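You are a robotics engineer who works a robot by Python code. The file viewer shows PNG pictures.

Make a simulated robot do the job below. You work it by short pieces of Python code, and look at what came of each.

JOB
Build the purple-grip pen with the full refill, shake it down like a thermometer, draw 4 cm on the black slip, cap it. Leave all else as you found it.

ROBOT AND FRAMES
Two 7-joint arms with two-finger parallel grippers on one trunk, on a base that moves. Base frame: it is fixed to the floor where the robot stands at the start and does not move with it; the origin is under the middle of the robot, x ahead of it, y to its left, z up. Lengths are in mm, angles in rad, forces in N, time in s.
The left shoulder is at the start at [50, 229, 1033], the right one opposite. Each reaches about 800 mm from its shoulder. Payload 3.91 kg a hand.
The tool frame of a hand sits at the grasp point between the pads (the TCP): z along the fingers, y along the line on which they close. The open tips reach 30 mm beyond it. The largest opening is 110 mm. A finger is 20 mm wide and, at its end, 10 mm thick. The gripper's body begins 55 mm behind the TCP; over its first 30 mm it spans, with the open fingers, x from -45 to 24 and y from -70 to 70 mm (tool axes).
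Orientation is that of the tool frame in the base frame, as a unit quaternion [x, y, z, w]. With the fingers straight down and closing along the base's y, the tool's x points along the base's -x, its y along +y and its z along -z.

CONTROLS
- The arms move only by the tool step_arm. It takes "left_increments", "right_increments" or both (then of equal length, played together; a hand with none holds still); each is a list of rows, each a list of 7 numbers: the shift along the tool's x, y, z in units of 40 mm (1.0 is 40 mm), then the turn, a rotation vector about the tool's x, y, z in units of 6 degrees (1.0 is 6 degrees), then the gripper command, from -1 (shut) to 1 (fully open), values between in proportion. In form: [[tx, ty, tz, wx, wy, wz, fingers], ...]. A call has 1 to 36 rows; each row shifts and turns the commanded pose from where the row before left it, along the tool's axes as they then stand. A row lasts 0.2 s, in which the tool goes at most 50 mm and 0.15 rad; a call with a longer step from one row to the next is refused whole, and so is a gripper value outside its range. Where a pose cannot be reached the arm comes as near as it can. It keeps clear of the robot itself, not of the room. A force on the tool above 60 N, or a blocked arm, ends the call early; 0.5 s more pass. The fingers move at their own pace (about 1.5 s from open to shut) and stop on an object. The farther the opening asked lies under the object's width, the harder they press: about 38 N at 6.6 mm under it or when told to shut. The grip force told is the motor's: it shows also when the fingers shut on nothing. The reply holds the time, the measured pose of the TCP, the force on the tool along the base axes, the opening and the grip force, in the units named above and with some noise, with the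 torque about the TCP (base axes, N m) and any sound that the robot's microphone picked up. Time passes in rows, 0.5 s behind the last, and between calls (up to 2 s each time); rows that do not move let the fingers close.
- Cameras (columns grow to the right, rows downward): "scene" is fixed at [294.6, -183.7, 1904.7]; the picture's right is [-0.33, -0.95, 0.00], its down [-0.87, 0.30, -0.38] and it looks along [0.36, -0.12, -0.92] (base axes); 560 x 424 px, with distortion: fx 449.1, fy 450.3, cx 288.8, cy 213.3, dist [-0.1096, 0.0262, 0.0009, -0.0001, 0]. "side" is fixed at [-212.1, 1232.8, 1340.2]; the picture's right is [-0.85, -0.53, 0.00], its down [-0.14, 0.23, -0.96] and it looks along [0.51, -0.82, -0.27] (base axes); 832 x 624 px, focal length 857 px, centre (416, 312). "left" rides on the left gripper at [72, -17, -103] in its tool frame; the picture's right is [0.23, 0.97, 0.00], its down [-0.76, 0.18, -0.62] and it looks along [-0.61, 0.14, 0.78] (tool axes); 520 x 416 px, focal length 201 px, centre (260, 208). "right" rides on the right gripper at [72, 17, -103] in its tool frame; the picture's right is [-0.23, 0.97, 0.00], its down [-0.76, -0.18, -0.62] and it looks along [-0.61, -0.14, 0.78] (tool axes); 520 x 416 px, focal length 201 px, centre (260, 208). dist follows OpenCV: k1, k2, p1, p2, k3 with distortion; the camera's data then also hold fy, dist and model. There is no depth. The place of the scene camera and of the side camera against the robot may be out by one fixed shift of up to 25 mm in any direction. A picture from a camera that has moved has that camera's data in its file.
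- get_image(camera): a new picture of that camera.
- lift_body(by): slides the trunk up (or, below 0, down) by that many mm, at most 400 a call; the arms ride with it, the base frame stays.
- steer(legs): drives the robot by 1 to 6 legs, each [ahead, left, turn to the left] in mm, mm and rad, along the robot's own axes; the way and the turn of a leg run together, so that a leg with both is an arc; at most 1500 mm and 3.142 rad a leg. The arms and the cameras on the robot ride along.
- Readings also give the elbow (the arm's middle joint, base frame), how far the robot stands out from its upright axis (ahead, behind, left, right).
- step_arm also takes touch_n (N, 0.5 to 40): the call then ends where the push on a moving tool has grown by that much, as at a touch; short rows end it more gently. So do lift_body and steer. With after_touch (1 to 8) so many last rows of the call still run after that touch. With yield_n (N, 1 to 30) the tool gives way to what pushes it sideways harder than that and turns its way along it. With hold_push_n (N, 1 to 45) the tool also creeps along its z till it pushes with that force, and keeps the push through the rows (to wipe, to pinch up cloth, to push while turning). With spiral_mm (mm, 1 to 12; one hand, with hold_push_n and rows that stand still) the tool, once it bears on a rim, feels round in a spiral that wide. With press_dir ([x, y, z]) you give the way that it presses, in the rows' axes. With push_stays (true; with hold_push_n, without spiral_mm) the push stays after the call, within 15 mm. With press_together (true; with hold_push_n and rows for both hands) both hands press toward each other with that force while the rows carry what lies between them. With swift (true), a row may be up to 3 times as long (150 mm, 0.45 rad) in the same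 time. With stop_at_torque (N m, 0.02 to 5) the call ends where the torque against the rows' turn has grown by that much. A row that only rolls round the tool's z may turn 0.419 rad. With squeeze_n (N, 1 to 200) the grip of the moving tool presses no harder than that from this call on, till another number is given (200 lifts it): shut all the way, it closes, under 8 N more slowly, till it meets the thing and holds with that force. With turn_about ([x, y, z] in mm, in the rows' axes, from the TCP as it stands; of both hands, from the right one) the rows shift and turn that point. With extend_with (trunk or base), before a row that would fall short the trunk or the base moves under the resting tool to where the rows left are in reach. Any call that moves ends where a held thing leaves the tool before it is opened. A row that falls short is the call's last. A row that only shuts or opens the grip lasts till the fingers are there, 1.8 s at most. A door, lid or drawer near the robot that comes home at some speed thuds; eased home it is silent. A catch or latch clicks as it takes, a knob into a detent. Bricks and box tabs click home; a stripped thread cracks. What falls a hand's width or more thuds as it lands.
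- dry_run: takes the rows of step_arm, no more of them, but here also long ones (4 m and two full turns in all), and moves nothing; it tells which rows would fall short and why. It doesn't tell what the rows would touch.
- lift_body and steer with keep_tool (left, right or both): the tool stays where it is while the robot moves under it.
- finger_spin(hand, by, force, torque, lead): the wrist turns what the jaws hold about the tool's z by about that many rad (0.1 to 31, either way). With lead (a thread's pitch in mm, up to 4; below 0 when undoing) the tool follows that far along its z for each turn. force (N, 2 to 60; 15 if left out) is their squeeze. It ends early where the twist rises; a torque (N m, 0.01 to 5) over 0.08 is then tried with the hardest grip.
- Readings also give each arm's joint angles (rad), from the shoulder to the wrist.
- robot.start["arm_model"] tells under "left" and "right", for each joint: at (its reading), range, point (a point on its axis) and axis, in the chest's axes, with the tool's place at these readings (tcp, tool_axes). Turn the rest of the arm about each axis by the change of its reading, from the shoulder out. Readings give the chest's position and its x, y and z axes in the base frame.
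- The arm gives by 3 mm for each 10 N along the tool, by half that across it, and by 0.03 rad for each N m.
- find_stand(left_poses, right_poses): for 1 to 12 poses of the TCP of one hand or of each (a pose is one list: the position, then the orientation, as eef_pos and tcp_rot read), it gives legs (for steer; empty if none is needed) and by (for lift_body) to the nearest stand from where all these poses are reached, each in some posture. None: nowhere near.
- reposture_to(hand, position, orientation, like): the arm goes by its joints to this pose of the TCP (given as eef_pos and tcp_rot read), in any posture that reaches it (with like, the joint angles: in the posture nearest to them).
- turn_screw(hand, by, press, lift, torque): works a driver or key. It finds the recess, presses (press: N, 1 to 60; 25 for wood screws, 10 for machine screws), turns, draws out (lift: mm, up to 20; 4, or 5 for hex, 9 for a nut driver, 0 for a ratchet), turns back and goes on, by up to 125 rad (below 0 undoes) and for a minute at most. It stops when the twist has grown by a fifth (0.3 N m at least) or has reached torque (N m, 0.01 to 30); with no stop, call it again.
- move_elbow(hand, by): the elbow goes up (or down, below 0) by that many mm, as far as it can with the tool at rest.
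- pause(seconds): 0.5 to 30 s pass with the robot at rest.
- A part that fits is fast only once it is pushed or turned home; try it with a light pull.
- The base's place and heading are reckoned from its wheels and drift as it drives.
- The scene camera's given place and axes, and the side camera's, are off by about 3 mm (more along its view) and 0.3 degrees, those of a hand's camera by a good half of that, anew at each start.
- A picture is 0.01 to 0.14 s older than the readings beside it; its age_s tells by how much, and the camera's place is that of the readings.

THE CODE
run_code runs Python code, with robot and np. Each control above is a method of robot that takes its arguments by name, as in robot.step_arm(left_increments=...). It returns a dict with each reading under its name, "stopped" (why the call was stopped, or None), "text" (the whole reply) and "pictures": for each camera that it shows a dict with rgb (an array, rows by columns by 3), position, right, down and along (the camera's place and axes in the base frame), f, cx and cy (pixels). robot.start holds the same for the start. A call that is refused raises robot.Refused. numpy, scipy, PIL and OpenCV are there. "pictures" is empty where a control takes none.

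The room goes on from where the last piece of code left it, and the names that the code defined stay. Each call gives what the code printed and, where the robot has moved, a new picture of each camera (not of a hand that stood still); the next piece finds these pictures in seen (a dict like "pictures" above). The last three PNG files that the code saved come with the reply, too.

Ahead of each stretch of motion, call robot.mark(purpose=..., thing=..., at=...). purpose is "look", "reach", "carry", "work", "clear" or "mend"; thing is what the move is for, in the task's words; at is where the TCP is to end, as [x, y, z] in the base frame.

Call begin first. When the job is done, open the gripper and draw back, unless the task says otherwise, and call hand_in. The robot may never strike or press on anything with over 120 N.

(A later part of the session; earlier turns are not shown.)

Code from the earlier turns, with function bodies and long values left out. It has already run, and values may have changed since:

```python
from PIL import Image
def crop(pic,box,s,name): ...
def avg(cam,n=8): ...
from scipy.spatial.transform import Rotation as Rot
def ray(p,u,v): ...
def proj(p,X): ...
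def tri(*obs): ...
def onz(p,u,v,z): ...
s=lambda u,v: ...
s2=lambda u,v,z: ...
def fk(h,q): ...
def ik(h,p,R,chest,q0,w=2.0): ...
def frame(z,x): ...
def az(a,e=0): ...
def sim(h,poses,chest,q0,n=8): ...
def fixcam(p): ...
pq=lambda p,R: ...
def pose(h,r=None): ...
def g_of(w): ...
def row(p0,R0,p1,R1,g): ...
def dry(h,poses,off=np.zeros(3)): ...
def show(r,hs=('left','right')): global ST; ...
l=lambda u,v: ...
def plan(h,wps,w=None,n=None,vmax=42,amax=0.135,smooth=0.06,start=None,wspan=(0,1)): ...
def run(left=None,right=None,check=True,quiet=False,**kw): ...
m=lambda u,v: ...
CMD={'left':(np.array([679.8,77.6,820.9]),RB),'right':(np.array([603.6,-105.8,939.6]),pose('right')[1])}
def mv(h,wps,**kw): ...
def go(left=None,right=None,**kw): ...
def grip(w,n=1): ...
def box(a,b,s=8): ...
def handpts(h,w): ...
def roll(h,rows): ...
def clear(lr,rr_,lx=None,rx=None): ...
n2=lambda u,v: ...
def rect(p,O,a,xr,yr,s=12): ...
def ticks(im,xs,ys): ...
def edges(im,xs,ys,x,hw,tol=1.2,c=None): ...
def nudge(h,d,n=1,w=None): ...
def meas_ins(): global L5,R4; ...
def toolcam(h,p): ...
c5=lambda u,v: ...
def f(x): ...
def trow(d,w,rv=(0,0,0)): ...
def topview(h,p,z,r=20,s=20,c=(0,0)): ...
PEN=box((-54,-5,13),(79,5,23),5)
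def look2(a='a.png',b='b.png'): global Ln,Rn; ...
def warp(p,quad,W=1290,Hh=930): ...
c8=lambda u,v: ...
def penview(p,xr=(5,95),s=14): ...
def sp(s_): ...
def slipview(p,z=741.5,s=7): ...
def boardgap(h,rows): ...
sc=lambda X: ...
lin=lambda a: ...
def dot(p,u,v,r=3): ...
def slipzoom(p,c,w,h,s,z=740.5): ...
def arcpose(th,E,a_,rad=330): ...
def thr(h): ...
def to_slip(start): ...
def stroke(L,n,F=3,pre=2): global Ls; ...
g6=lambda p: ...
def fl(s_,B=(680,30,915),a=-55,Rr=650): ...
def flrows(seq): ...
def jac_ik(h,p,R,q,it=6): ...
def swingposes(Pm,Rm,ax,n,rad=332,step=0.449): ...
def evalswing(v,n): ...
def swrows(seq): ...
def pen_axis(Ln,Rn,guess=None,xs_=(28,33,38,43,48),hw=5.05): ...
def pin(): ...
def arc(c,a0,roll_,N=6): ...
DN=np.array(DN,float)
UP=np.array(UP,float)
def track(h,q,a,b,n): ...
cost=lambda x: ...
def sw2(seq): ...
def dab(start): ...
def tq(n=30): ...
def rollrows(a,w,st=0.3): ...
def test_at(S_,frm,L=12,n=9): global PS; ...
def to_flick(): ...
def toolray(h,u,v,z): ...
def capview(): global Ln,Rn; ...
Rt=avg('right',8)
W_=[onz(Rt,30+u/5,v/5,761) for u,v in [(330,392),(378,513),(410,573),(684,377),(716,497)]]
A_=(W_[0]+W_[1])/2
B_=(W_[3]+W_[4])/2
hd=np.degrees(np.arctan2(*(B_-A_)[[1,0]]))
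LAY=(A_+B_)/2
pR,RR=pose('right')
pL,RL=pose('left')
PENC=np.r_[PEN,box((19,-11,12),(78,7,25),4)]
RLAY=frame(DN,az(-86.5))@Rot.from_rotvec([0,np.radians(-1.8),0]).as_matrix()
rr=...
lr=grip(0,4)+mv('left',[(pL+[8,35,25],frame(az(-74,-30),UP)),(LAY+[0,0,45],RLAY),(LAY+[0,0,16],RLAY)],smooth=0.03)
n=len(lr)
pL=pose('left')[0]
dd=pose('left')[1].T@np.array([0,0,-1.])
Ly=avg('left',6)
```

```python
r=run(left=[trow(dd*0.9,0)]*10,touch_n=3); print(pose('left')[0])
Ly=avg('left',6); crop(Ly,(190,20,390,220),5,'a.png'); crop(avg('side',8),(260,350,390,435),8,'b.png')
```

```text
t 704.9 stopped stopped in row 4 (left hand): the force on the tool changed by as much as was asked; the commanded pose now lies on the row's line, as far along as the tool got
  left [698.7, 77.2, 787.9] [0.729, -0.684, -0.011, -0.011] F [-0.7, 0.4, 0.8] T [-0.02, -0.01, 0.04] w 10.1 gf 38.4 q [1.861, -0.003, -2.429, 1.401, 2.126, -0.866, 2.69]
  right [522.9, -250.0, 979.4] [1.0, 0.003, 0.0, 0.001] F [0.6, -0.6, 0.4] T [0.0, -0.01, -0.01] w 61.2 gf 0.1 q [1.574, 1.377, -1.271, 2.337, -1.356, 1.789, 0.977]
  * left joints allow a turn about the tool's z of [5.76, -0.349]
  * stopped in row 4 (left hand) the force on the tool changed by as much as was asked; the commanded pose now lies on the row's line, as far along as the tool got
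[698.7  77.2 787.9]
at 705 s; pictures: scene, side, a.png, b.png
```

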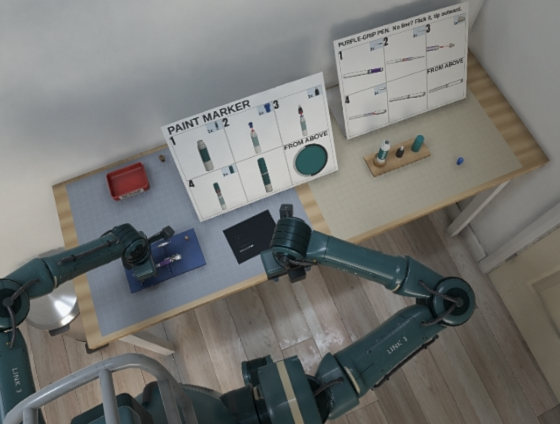

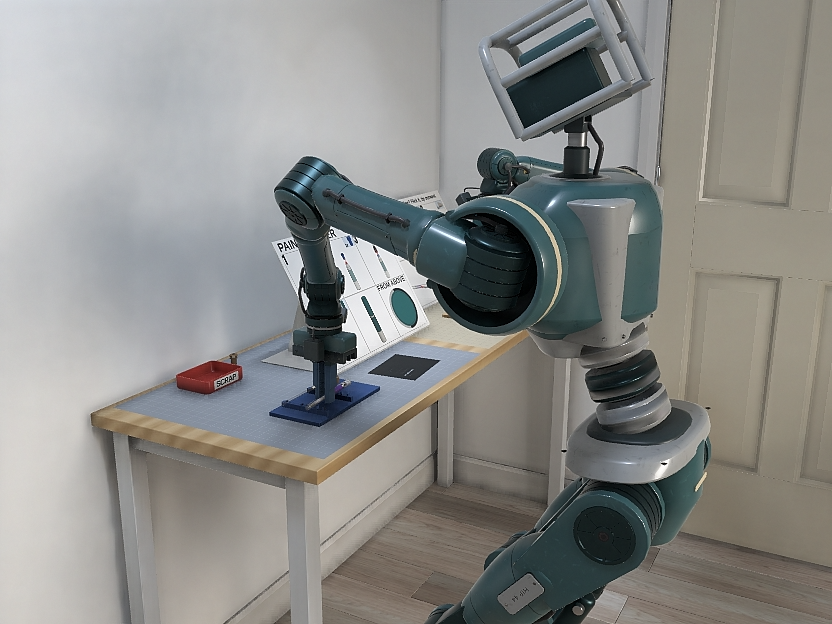

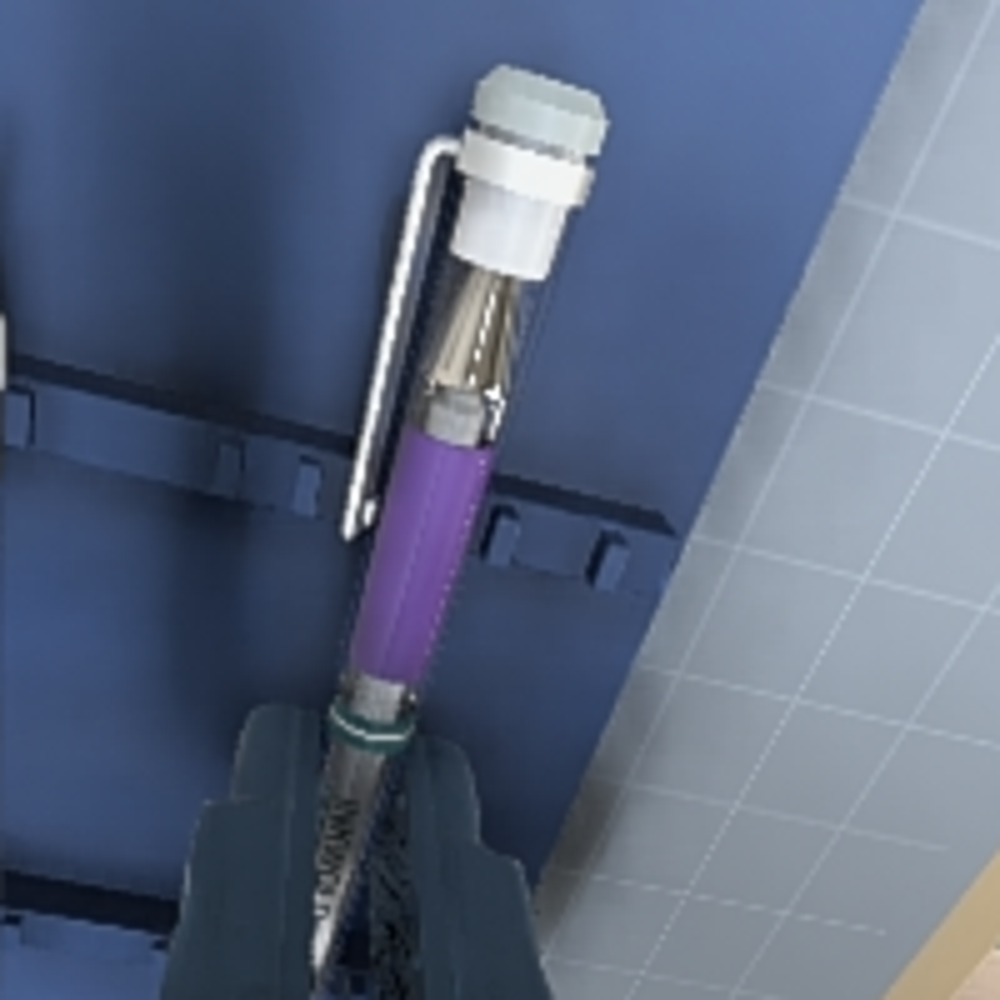

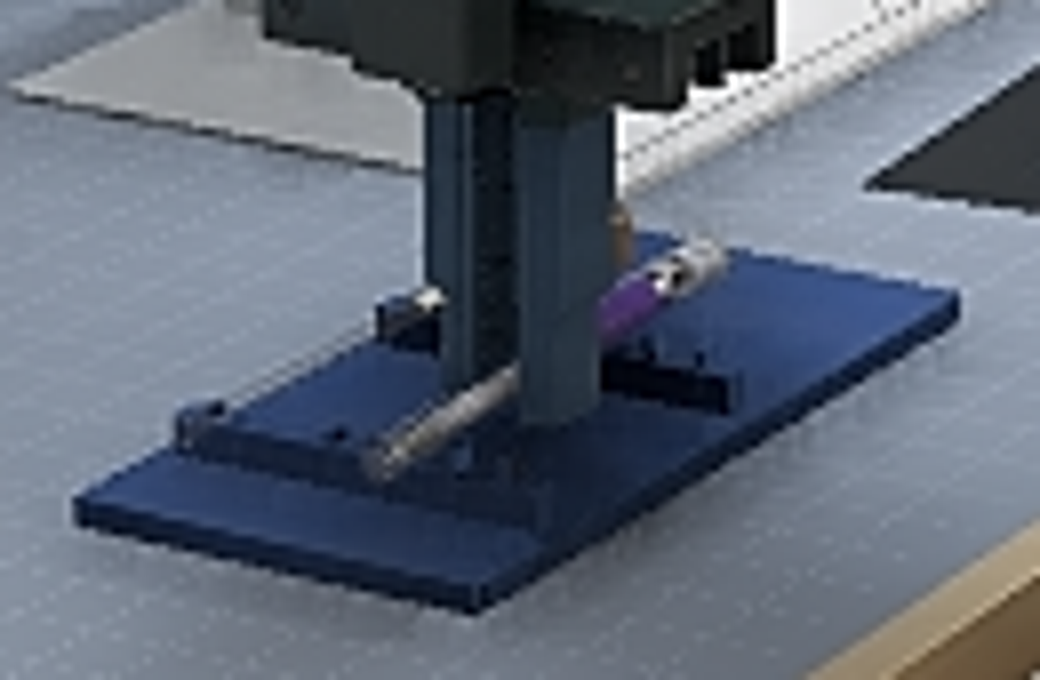

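```python
print(pose('left')); print(pose('right'))
p=robot.get_image(camera='left')['pictures']['left']
from PIL import Image
Image.fromarray(p['rgb']).resize((1040,832),Image.LANCZOS).save('l.png')
p=robot.get_image(camera='scene')['pictures']['scene']
Image.fromarray(p['rgb']).resize((1120,848),Image.LANCZOS).save('s.png')
p=robot.get_image(camera='side')['pictures']['side']
Image.fromarray(p['rgb']).save('d.png')
```

```text
(array([698.7,  77.2, 787.9]), array([[ 0.06, -1.  , -0.  ],
       [-1.  , -0.06,  0.03],
       [-0.03, -0.  , -1.  ]]))
(array([ 522.9, -250. ,  979.4]), array([[ 1.  ,  0.01,  0.  ],
       [ 0.01, -1.  , -0.  ],
       [-0.  ,  0.  , -1.  ]]))
at 705 s; pictures: l.png, s.png, d.png
```

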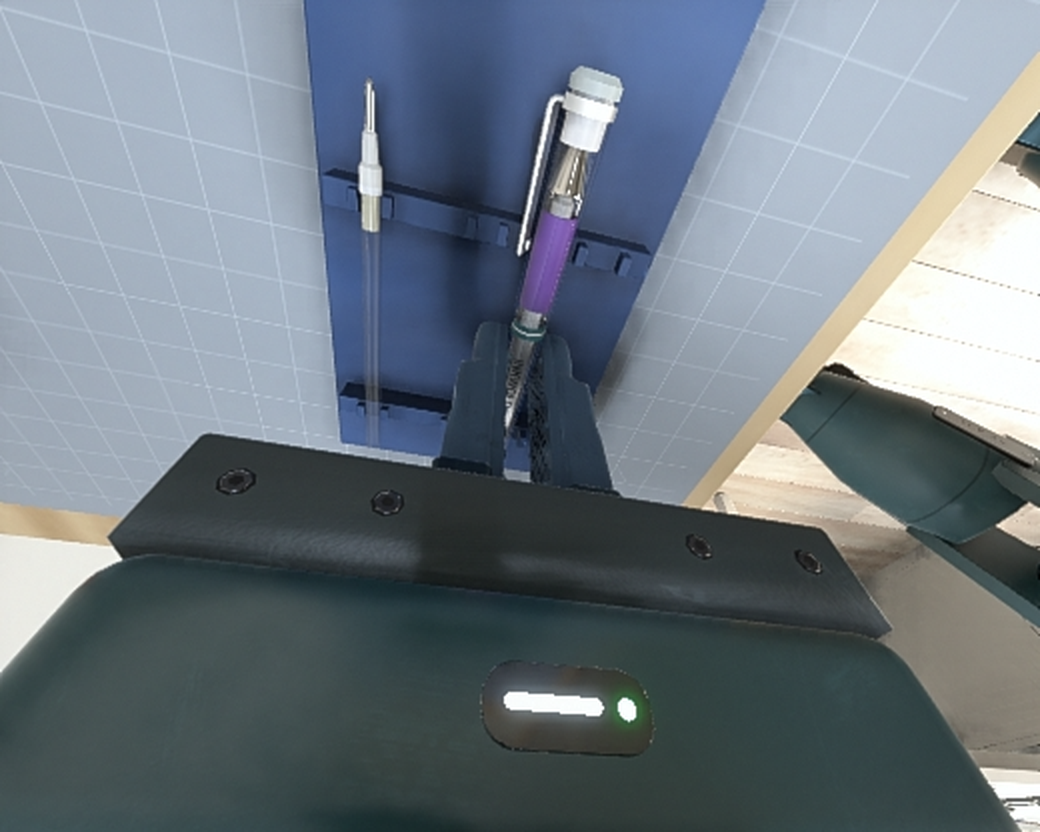

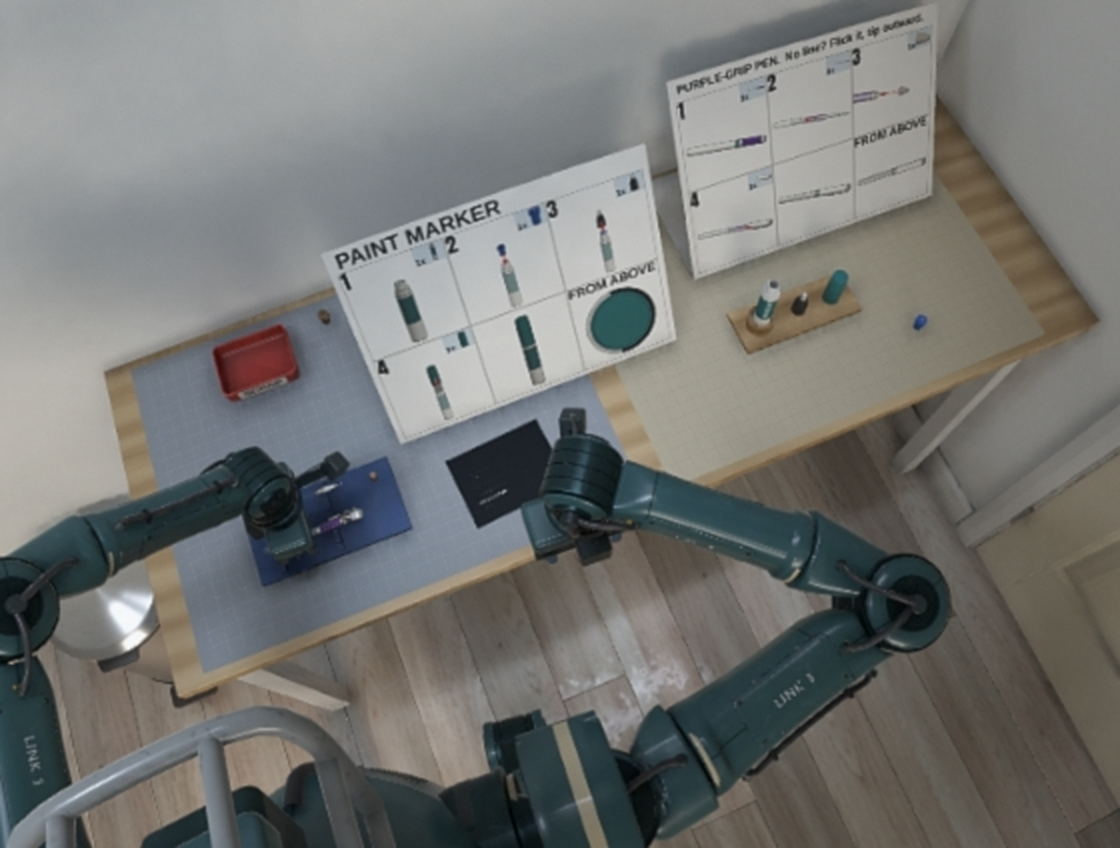

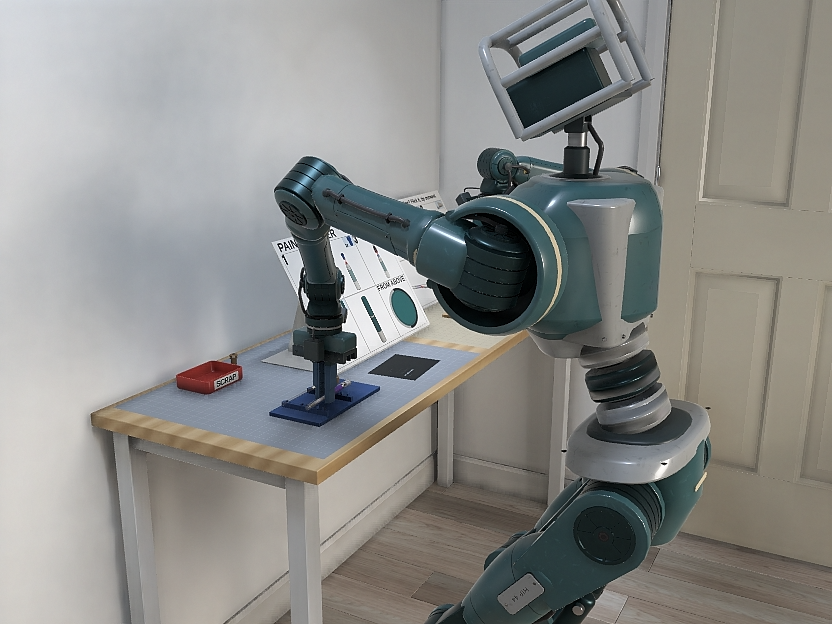

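```python
robot.mark(purpose='clear', thing='capped pen', at=[620,130,940])
run(left=grip(26,1),quiet=True)
CMD['left']=pose('left')
p0,R0=pose('left')
r=go(mv('left',[(p0+np.array([0,0,60.]),R0),(np.array([620,130,940.]),R0)],w=60,wspan=(0.4,1)))
```

```text
t 705.5 stopped None
  left [696.7, 77.6, 786.9] [0.729, -0.684, -0.011, -0.011] F [-0.5, -0.4, -0.1] T [0.01, 0.02, 0.04] w 26.1 gf 0.1 q [1.862, -0.002, -2.429, 1.405, 2.124, -0.864, 2.693]
  * left_mean force [-0.11, 0.1, 0.06]
  * right_mean force [0.67, 0.08, 0.27]
  * left joints allow a turn about the tool's z of [5.76, -0.349]
t 707.3 stopped None
  left [619.2, 129.4, 940.8] [0.729, -0.685, -0.013, -0.009] F [0.4, 0.3, -0.3] T [0.0, -0.01, 0.0] w 59.6 gf 0.0 q [2.278, 0.311, -2.285, 1.902, 2.154, -1.042, 2.801]
  right [522.9, -250.0, 979.3] [1.0, 0.003, 0.0, 0.0] F [-0.5, -0.1, -0.7] T [-0.01, 0.03, 0.04] w 61.2 gf 0.1 q [1.573, 1.379, -1.271, 2.337, -1.358, 1.787, 0.977]
  * left joints allow a turn about the tool's z of [5.934, -0.349]
   err left [-0.8 -0.6  0.8] [-0.01  0.33 -0.08]
at 707 s; pictures: scene, left, side
```

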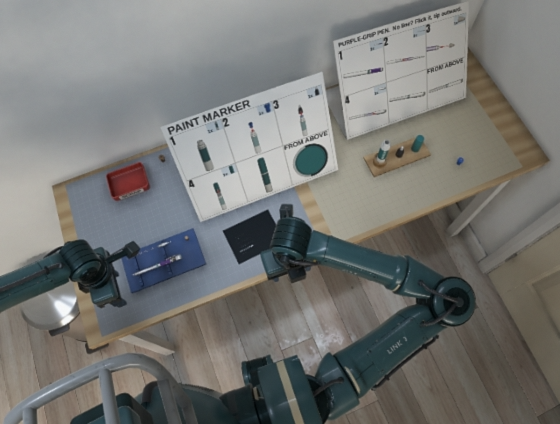

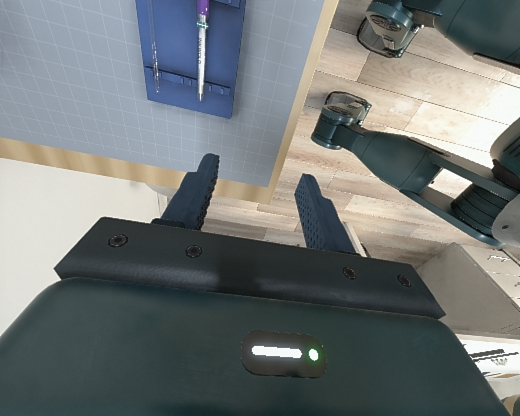

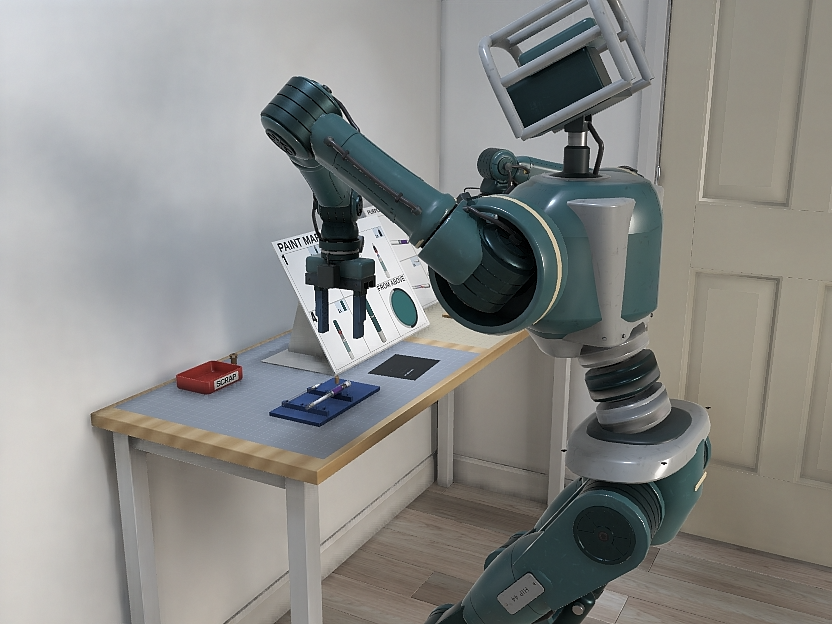

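```python
ps=avg('scene',8); pd=avg('side',8)
s0=robot.start['pictures']['scene']['rgb']; d0=robot.start['pictures']['side']['rgb']
def two(a,b,box,s,name):
    ims=[Image.fromarray(np.asarray(x).astype(np.uint8)).crop(box) for x in (a,b)]
    ims=[i.resize((int(i.width*s),int(i.height*s)),Image.BICUBIC) for i in ims]
    o=Image.new('RGB',(ims[0].width,ims[0].height*2)); o.paste(ims[0],(0,0)); o.paste(ims[1],(0,ims[0].height)); o.save(name)
two(s0,ps['rgb'],(40,0,560,360),2,'a.png')
two(s0,ps['rgb'],(110,195,300,305),6,'b.png')
two(d0,pd['rgb'],(165,335,455,435),4.5,'c.png')
```

```text
at 707 s; pictures: a.png, b.png, c.png
```

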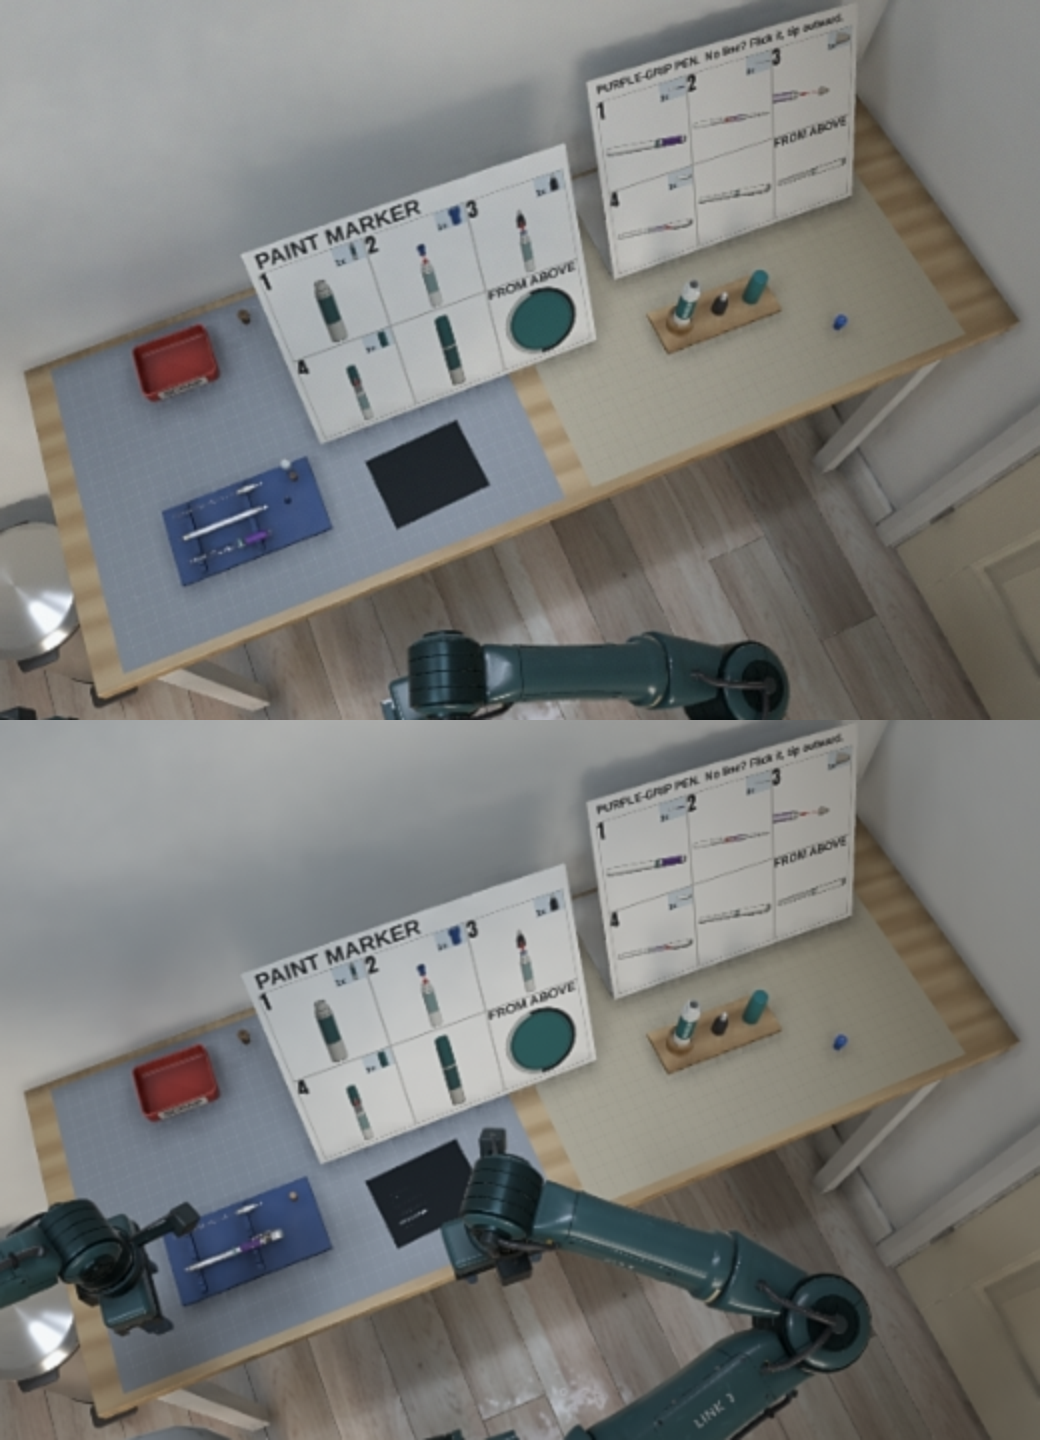

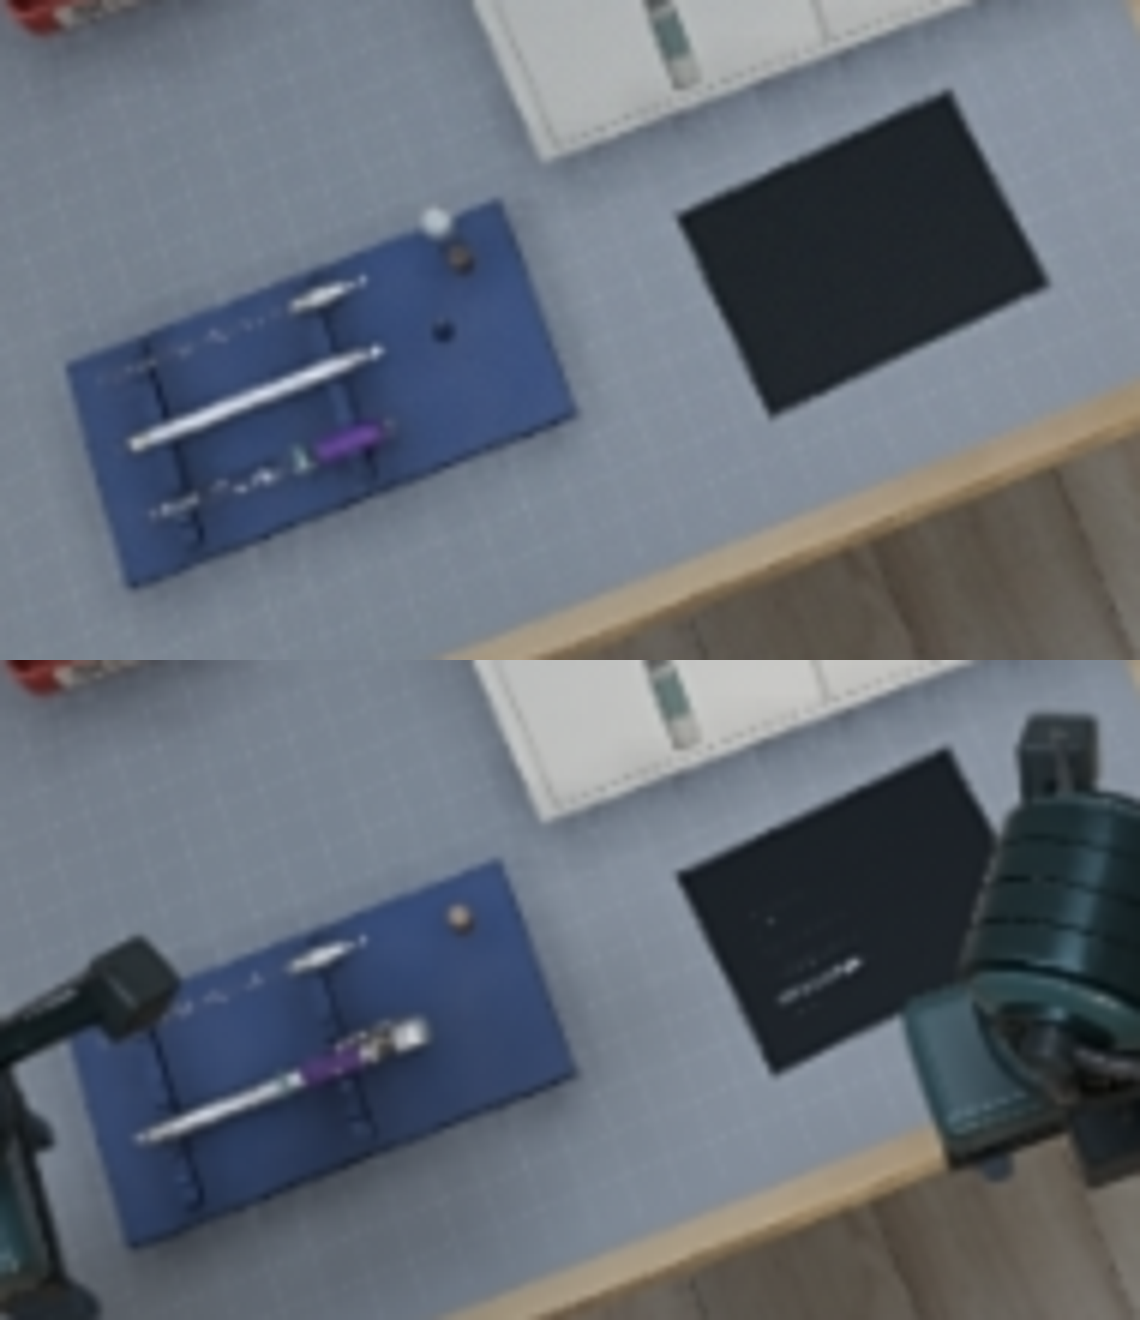

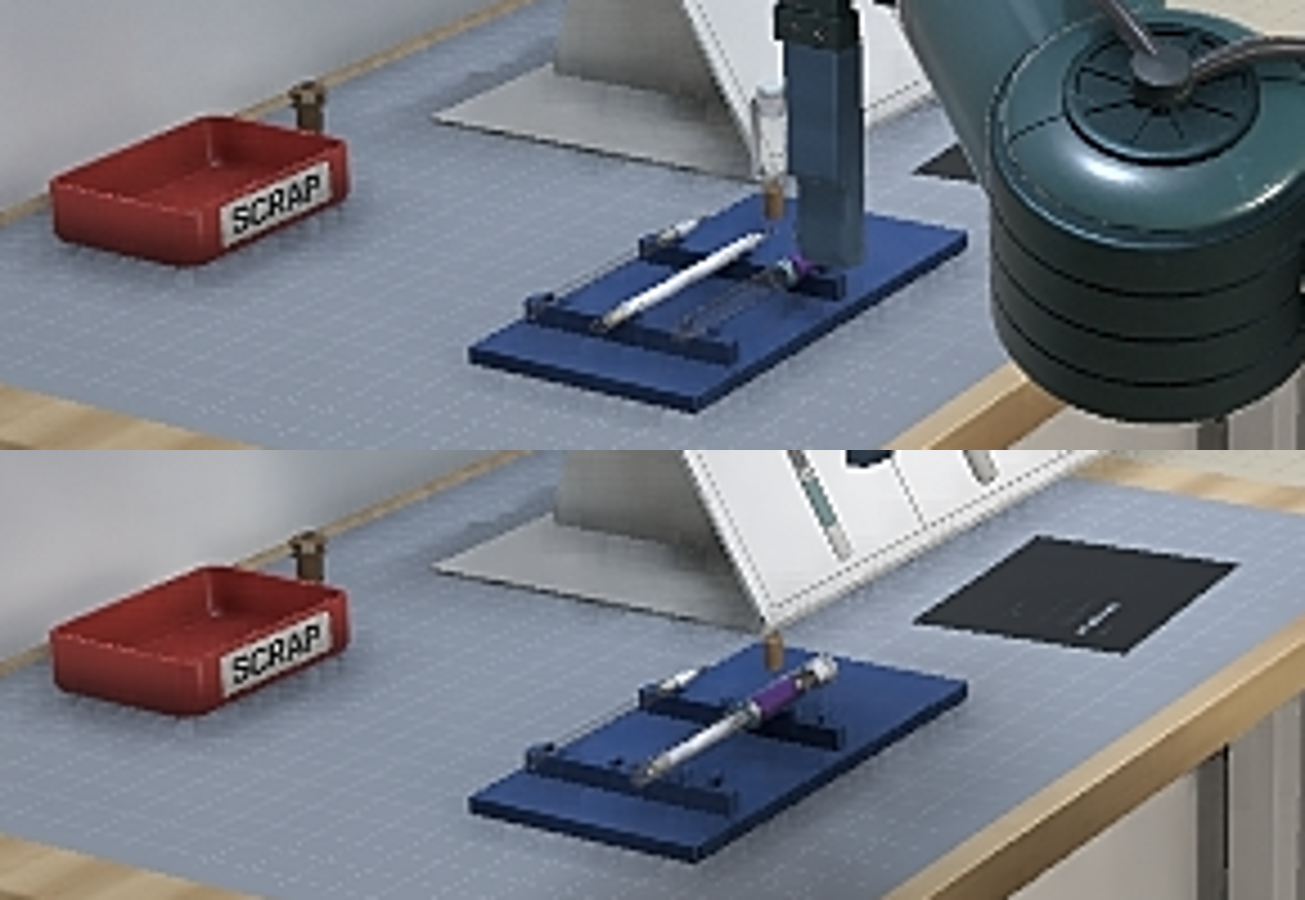

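Request:
hand_in()

```text
Handed in.
```

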